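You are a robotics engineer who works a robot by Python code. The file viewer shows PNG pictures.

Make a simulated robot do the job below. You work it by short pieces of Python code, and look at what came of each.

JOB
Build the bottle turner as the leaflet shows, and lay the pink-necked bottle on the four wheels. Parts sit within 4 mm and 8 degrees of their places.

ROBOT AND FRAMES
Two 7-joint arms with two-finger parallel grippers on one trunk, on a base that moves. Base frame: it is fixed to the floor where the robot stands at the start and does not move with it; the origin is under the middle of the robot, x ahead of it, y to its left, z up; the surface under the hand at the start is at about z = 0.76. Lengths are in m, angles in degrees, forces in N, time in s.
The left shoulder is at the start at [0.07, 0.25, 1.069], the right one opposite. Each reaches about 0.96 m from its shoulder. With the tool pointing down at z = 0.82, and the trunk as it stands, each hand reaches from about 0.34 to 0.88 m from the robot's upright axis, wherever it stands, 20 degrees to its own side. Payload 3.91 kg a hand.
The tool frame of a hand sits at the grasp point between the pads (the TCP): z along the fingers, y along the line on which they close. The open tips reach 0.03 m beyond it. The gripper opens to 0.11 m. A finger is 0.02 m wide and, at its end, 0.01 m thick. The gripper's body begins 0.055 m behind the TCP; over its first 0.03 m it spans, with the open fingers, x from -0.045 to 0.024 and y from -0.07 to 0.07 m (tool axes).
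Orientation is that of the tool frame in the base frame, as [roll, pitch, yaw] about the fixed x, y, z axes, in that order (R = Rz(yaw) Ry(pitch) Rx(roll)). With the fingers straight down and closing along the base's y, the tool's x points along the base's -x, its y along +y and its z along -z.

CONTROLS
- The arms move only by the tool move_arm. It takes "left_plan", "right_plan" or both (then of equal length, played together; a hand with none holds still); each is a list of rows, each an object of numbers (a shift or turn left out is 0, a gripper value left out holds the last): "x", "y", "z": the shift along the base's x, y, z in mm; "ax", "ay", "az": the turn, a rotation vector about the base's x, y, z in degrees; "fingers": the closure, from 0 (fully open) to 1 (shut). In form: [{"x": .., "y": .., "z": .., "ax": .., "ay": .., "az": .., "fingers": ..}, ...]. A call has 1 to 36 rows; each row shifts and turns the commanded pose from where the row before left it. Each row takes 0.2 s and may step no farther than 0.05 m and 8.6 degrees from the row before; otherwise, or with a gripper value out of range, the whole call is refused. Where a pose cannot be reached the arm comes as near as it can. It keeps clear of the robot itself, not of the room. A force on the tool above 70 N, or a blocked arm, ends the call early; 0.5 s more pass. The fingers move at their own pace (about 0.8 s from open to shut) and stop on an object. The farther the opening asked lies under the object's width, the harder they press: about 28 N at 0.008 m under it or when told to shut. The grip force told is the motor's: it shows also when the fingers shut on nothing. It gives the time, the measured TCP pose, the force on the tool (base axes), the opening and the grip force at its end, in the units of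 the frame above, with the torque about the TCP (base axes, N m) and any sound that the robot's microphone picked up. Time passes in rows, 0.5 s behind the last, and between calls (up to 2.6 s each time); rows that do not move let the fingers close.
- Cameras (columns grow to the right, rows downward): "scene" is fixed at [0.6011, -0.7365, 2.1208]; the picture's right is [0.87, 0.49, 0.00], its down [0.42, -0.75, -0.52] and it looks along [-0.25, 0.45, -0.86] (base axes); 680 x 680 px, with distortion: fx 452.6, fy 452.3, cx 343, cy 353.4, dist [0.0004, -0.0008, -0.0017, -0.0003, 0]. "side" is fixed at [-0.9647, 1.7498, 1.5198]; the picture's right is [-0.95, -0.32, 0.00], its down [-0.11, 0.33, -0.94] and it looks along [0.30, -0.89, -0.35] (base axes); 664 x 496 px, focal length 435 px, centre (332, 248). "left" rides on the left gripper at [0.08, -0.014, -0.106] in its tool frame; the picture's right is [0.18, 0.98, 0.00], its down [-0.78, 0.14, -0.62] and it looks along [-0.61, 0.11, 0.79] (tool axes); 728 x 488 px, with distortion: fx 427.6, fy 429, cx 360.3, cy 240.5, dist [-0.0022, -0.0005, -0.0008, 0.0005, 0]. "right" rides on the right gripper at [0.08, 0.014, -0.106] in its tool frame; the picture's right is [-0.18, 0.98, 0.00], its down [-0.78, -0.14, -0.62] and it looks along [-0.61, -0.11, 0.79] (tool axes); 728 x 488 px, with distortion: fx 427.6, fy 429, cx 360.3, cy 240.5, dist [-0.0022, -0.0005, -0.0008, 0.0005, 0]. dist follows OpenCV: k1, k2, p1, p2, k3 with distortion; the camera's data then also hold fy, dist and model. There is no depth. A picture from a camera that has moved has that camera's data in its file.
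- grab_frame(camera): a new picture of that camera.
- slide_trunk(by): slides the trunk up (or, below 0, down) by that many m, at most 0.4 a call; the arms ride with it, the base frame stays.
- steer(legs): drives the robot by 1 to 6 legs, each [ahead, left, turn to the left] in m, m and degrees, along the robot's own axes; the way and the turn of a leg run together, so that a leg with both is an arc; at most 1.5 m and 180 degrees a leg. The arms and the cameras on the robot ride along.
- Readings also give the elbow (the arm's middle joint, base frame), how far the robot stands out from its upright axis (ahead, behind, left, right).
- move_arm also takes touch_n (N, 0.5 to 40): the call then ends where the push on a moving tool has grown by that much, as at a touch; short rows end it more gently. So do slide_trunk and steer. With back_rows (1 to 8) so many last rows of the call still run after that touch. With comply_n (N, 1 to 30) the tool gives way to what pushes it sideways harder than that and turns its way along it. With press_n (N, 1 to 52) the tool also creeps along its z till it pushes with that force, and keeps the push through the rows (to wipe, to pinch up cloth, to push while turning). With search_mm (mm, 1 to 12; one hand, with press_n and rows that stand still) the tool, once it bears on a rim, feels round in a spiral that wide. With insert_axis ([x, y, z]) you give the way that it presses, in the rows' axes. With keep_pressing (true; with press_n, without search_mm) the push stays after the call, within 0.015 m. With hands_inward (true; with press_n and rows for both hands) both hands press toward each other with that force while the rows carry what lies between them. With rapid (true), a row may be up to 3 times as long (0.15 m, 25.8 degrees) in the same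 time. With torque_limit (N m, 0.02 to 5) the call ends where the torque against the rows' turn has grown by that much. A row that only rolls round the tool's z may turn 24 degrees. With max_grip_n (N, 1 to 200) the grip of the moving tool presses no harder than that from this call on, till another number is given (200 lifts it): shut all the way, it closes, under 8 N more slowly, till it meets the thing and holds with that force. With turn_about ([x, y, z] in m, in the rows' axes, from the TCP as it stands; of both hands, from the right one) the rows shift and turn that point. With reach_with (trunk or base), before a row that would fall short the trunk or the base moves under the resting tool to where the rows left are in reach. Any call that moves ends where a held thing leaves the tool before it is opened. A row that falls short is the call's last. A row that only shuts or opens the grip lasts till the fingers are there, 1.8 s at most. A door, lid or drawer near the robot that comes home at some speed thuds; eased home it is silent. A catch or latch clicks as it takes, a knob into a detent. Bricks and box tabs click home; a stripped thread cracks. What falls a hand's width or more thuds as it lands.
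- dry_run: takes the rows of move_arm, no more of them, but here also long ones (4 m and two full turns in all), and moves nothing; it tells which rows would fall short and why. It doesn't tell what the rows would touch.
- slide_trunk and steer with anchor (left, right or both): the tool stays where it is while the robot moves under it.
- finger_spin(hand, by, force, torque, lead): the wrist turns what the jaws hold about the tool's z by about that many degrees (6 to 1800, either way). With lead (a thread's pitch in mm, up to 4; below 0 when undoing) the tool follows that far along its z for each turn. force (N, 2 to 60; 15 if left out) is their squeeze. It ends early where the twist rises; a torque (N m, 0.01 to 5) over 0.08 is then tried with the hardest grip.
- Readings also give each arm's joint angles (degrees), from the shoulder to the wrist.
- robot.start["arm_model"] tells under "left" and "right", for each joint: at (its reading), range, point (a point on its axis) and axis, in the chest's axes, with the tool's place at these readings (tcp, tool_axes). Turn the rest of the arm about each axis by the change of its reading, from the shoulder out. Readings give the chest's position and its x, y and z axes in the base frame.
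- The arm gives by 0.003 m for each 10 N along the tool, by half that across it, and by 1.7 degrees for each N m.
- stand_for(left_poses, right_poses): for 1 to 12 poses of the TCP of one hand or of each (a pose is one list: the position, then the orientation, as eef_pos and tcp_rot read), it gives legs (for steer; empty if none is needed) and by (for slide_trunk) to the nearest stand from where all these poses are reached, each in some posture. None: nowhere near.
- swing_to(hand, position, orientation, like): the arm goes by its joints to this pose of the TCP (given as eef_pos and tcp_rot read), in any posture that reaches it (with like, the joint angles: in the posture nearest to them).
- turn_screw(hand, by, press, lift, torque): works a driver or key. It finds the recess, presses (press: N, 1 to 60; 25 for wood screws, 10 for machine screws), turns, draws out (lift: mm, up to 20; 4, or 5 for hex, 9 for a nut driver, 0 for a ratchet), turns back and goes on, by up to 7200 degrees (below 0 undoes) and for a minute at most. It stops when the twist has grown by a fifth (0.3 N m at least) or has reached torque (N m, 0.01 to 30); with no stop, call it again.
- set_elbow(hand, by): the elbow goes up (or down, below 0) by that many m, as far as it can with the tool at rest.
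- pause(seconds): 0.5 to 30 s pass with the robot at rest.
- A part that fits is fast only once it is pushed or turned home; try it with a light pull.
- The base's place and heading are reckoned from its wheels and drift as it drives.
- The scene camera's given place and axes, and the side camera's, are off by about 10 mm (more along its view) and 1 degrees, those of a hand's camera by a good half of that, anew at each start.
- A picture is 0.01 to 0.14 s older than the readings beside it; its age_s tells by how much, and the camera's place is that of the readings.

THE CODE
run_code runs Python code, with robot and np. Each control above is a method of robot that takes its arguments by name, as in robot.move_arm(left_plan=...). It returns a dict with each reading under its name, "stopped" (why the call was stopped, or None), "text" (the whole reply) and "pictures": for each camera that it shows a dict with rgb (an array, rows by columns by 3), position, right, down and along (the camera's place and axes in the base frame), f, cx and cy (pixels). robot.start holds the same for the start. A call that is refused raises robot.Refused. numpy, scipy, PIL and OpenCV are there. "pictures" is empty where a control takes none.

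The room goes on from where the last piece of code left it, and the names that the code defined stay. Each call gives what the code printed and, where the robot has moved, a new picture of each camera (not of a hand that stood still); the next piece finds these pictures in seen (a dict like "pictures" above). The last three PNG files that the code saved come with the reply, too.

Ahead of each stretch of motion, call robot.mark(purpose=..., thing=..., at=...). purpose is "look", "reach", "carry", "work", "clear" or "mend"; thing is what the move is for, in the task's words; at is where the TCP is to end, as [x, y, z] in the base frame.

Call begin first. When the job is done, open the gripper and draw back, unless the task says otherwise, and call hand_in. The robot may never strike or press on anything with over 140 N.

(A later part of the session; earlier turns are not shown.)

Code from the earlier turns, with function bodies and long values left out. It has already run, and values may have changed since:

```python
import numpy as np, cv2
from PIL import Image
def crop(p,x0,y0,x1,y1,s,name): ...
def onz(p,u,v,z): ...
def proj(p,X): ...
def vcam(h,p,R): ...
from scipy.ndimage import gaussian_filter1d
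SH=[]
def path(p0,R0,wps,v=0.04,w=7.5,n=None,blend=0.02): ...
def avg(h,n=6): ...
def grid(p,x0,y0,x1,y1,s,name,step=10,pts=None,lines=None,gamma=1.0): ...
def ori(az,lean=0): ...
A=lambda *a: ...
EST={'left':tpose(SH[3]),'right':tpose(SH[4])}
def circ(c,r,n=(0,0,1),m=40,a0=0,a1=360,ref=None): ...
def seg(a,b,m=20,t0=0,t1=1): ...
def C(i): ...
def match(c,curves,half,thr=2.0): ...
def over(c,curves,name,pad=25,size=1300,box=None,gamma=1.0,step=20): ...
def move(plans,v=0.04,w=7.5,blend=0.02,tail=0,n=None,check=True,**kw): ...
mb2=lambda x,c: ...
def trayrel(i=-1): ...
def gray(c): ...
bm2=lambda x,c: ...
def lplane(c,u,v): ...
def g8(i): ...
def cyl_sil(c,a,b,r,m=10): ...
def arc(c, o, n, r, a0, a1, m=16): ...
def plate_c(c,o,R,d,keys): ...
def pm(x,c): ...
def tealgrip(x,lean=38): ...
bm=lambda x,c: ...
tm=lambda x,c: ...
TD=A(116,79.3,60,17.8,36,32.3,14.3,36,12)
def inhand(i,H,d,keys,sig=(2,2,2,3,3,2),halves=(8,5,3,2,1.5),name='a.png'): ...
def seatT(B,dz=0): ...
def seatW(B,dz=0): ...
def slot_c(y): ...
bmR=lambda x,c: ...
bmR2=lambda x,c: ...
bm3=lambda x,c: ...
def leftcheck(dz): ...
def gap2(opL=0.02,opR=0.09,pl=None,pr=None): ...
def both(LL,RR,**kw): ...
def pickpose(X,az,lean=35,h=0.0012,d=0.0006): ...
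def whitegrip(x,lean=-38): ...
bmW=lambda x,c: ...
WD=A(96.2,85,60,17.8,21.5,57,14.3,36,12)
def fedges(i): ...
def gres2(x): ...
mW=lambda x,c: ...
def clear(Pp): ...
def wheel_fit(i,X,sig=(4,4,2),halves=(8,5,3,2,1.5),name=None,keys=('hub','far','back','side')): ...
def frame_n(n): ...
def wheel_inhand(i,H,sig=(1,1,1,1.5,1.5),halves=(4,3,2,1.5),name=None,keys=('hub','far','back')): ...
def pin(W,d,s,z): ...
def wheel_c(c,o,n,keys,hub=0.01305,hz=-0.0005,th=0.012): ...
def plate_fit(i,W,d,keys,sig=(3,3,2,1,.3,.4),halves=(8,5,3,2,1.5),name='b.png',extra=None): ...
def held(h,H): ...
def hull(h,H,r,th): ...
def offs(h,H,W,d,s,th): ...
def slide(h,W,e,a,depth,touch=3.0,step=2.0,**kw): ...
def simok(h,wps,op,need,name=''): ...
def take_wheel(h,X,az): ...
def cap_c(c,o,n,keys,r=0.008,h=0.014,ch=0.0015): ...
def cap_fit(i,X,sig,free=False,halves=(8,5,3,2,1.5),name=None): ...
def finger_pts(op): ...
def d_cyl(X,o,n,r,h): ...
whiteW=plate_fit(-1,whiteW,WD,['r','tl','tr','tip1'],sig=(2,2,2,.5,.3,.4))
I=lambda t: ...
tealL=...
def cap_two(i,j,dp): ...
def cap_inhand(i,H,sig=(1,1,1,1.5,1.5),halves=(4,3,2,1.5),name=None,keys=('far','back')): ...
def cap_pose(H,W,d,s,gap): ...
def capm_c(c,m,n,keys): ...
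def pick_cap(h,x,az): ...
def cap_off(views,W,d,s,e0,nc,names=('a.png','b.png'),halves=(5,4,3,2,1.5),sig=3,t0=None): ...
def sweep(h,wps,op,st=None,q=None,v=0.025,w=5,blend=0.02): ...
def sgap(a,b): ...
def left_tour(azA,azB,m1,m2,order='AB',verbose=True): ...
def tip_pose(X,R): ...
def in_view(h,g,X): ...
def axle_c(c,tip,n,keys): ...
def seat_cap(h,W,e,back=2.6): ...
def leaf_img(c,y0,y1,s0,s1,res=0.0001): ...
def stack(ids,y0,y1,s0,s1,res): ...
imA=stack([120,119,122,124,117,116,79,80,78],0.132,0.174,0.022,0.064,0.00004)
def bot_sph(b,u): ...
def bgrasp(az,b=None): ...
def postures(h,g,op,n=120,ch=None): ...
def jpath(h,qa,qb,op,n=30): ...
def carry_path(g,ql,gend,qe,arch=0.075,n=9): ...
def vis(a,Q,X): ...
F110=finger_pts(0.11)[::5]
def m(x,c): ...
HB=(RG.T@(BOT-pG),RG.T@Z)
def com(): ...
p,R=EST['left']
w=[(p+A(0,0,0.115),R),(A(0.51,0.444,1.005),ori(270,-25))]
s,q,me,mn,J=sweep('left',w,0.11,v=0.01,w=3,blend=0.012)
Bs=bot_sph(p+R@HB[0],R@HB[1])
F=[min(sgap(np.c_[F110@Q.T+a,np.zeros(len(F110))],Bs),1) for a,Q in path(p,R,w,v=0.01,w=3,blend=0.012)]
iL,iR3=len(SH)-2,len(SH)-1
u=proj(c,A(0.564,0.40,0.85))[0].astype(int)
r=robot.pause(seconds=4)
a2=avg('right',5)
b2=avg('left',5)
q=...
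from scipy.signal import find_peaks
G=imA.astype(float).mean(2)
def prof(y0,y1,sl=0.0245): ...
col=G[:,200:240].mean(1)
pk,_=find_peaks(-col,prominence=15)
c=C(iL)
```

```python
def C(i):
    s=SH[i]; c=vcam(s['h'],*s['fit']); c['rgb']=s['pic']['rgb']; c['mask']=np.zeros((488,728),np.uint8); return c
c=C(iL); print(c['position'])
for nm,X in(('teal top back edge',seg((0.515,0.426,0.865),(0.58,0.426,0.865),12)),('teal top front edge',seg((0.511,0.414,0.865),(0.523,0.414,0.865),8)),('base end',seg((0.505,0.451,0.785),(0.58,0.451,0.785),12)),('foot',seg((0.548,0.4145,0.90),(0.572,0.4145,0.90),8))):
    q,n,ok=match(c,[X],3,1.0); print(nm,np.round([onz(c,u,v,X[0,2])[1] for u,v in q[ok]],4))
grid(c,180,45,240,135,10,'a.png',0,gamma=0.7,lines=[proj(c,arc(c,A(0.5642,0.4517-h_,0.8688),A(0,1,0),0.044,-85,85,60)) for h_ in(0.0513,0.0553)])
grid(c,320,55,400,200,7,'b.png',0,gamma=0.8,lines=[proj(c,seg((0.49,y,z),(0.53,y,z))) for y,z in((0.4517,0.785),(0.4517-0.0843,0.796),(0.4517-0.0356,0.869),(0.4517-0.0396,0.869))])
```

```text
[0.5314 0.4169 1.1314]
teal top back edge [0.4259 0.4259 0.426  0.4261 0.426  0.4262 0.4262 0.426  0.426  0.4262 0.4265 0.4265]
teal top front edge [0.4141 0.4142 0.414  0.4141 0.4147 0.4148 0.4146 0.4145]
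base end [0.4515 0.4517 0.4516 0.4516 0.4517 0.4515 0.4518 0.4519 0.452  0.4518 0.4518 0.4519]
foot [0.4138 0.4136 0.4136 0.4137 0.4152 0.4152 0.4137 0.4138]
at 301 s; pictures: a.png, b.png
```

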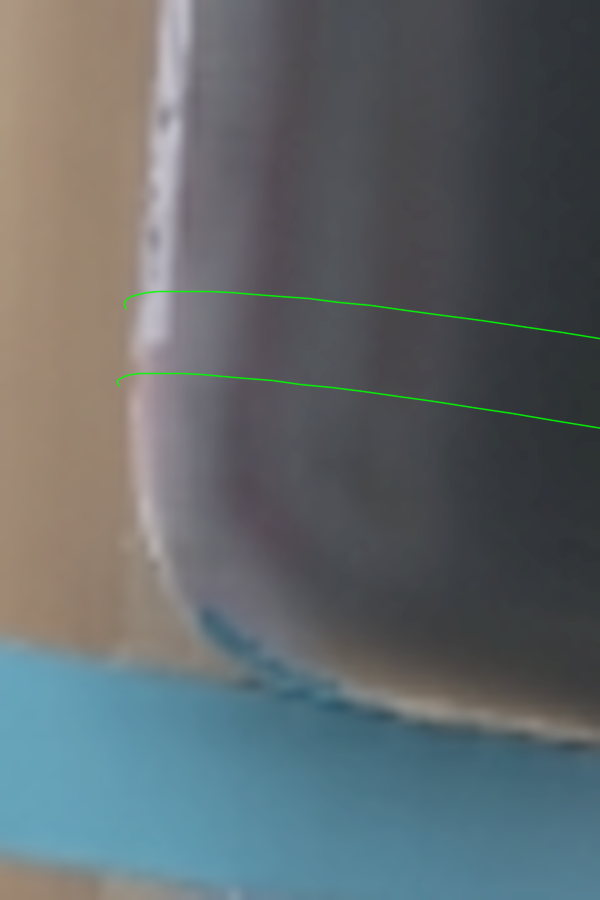

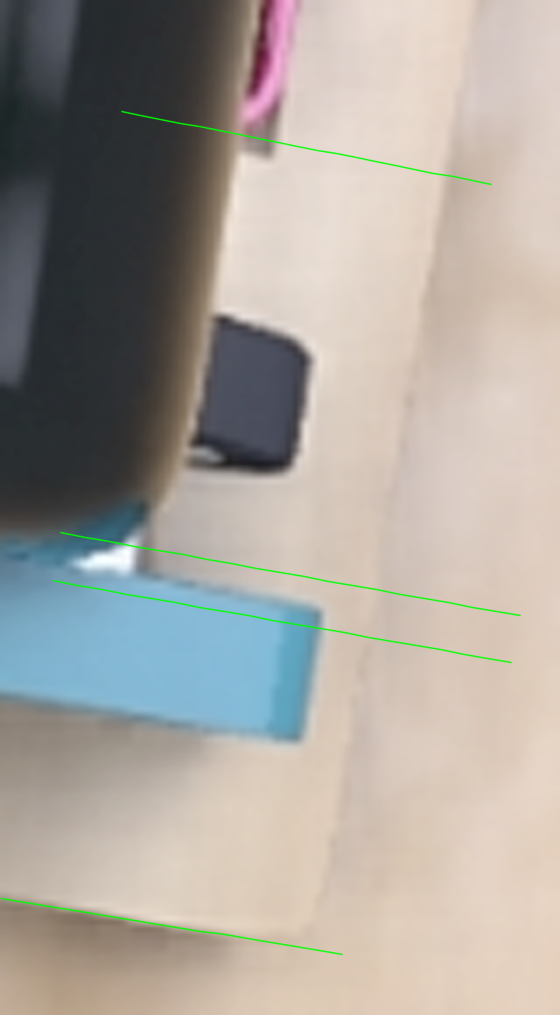

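Request:
hand_in()

```text
Handed in.
```

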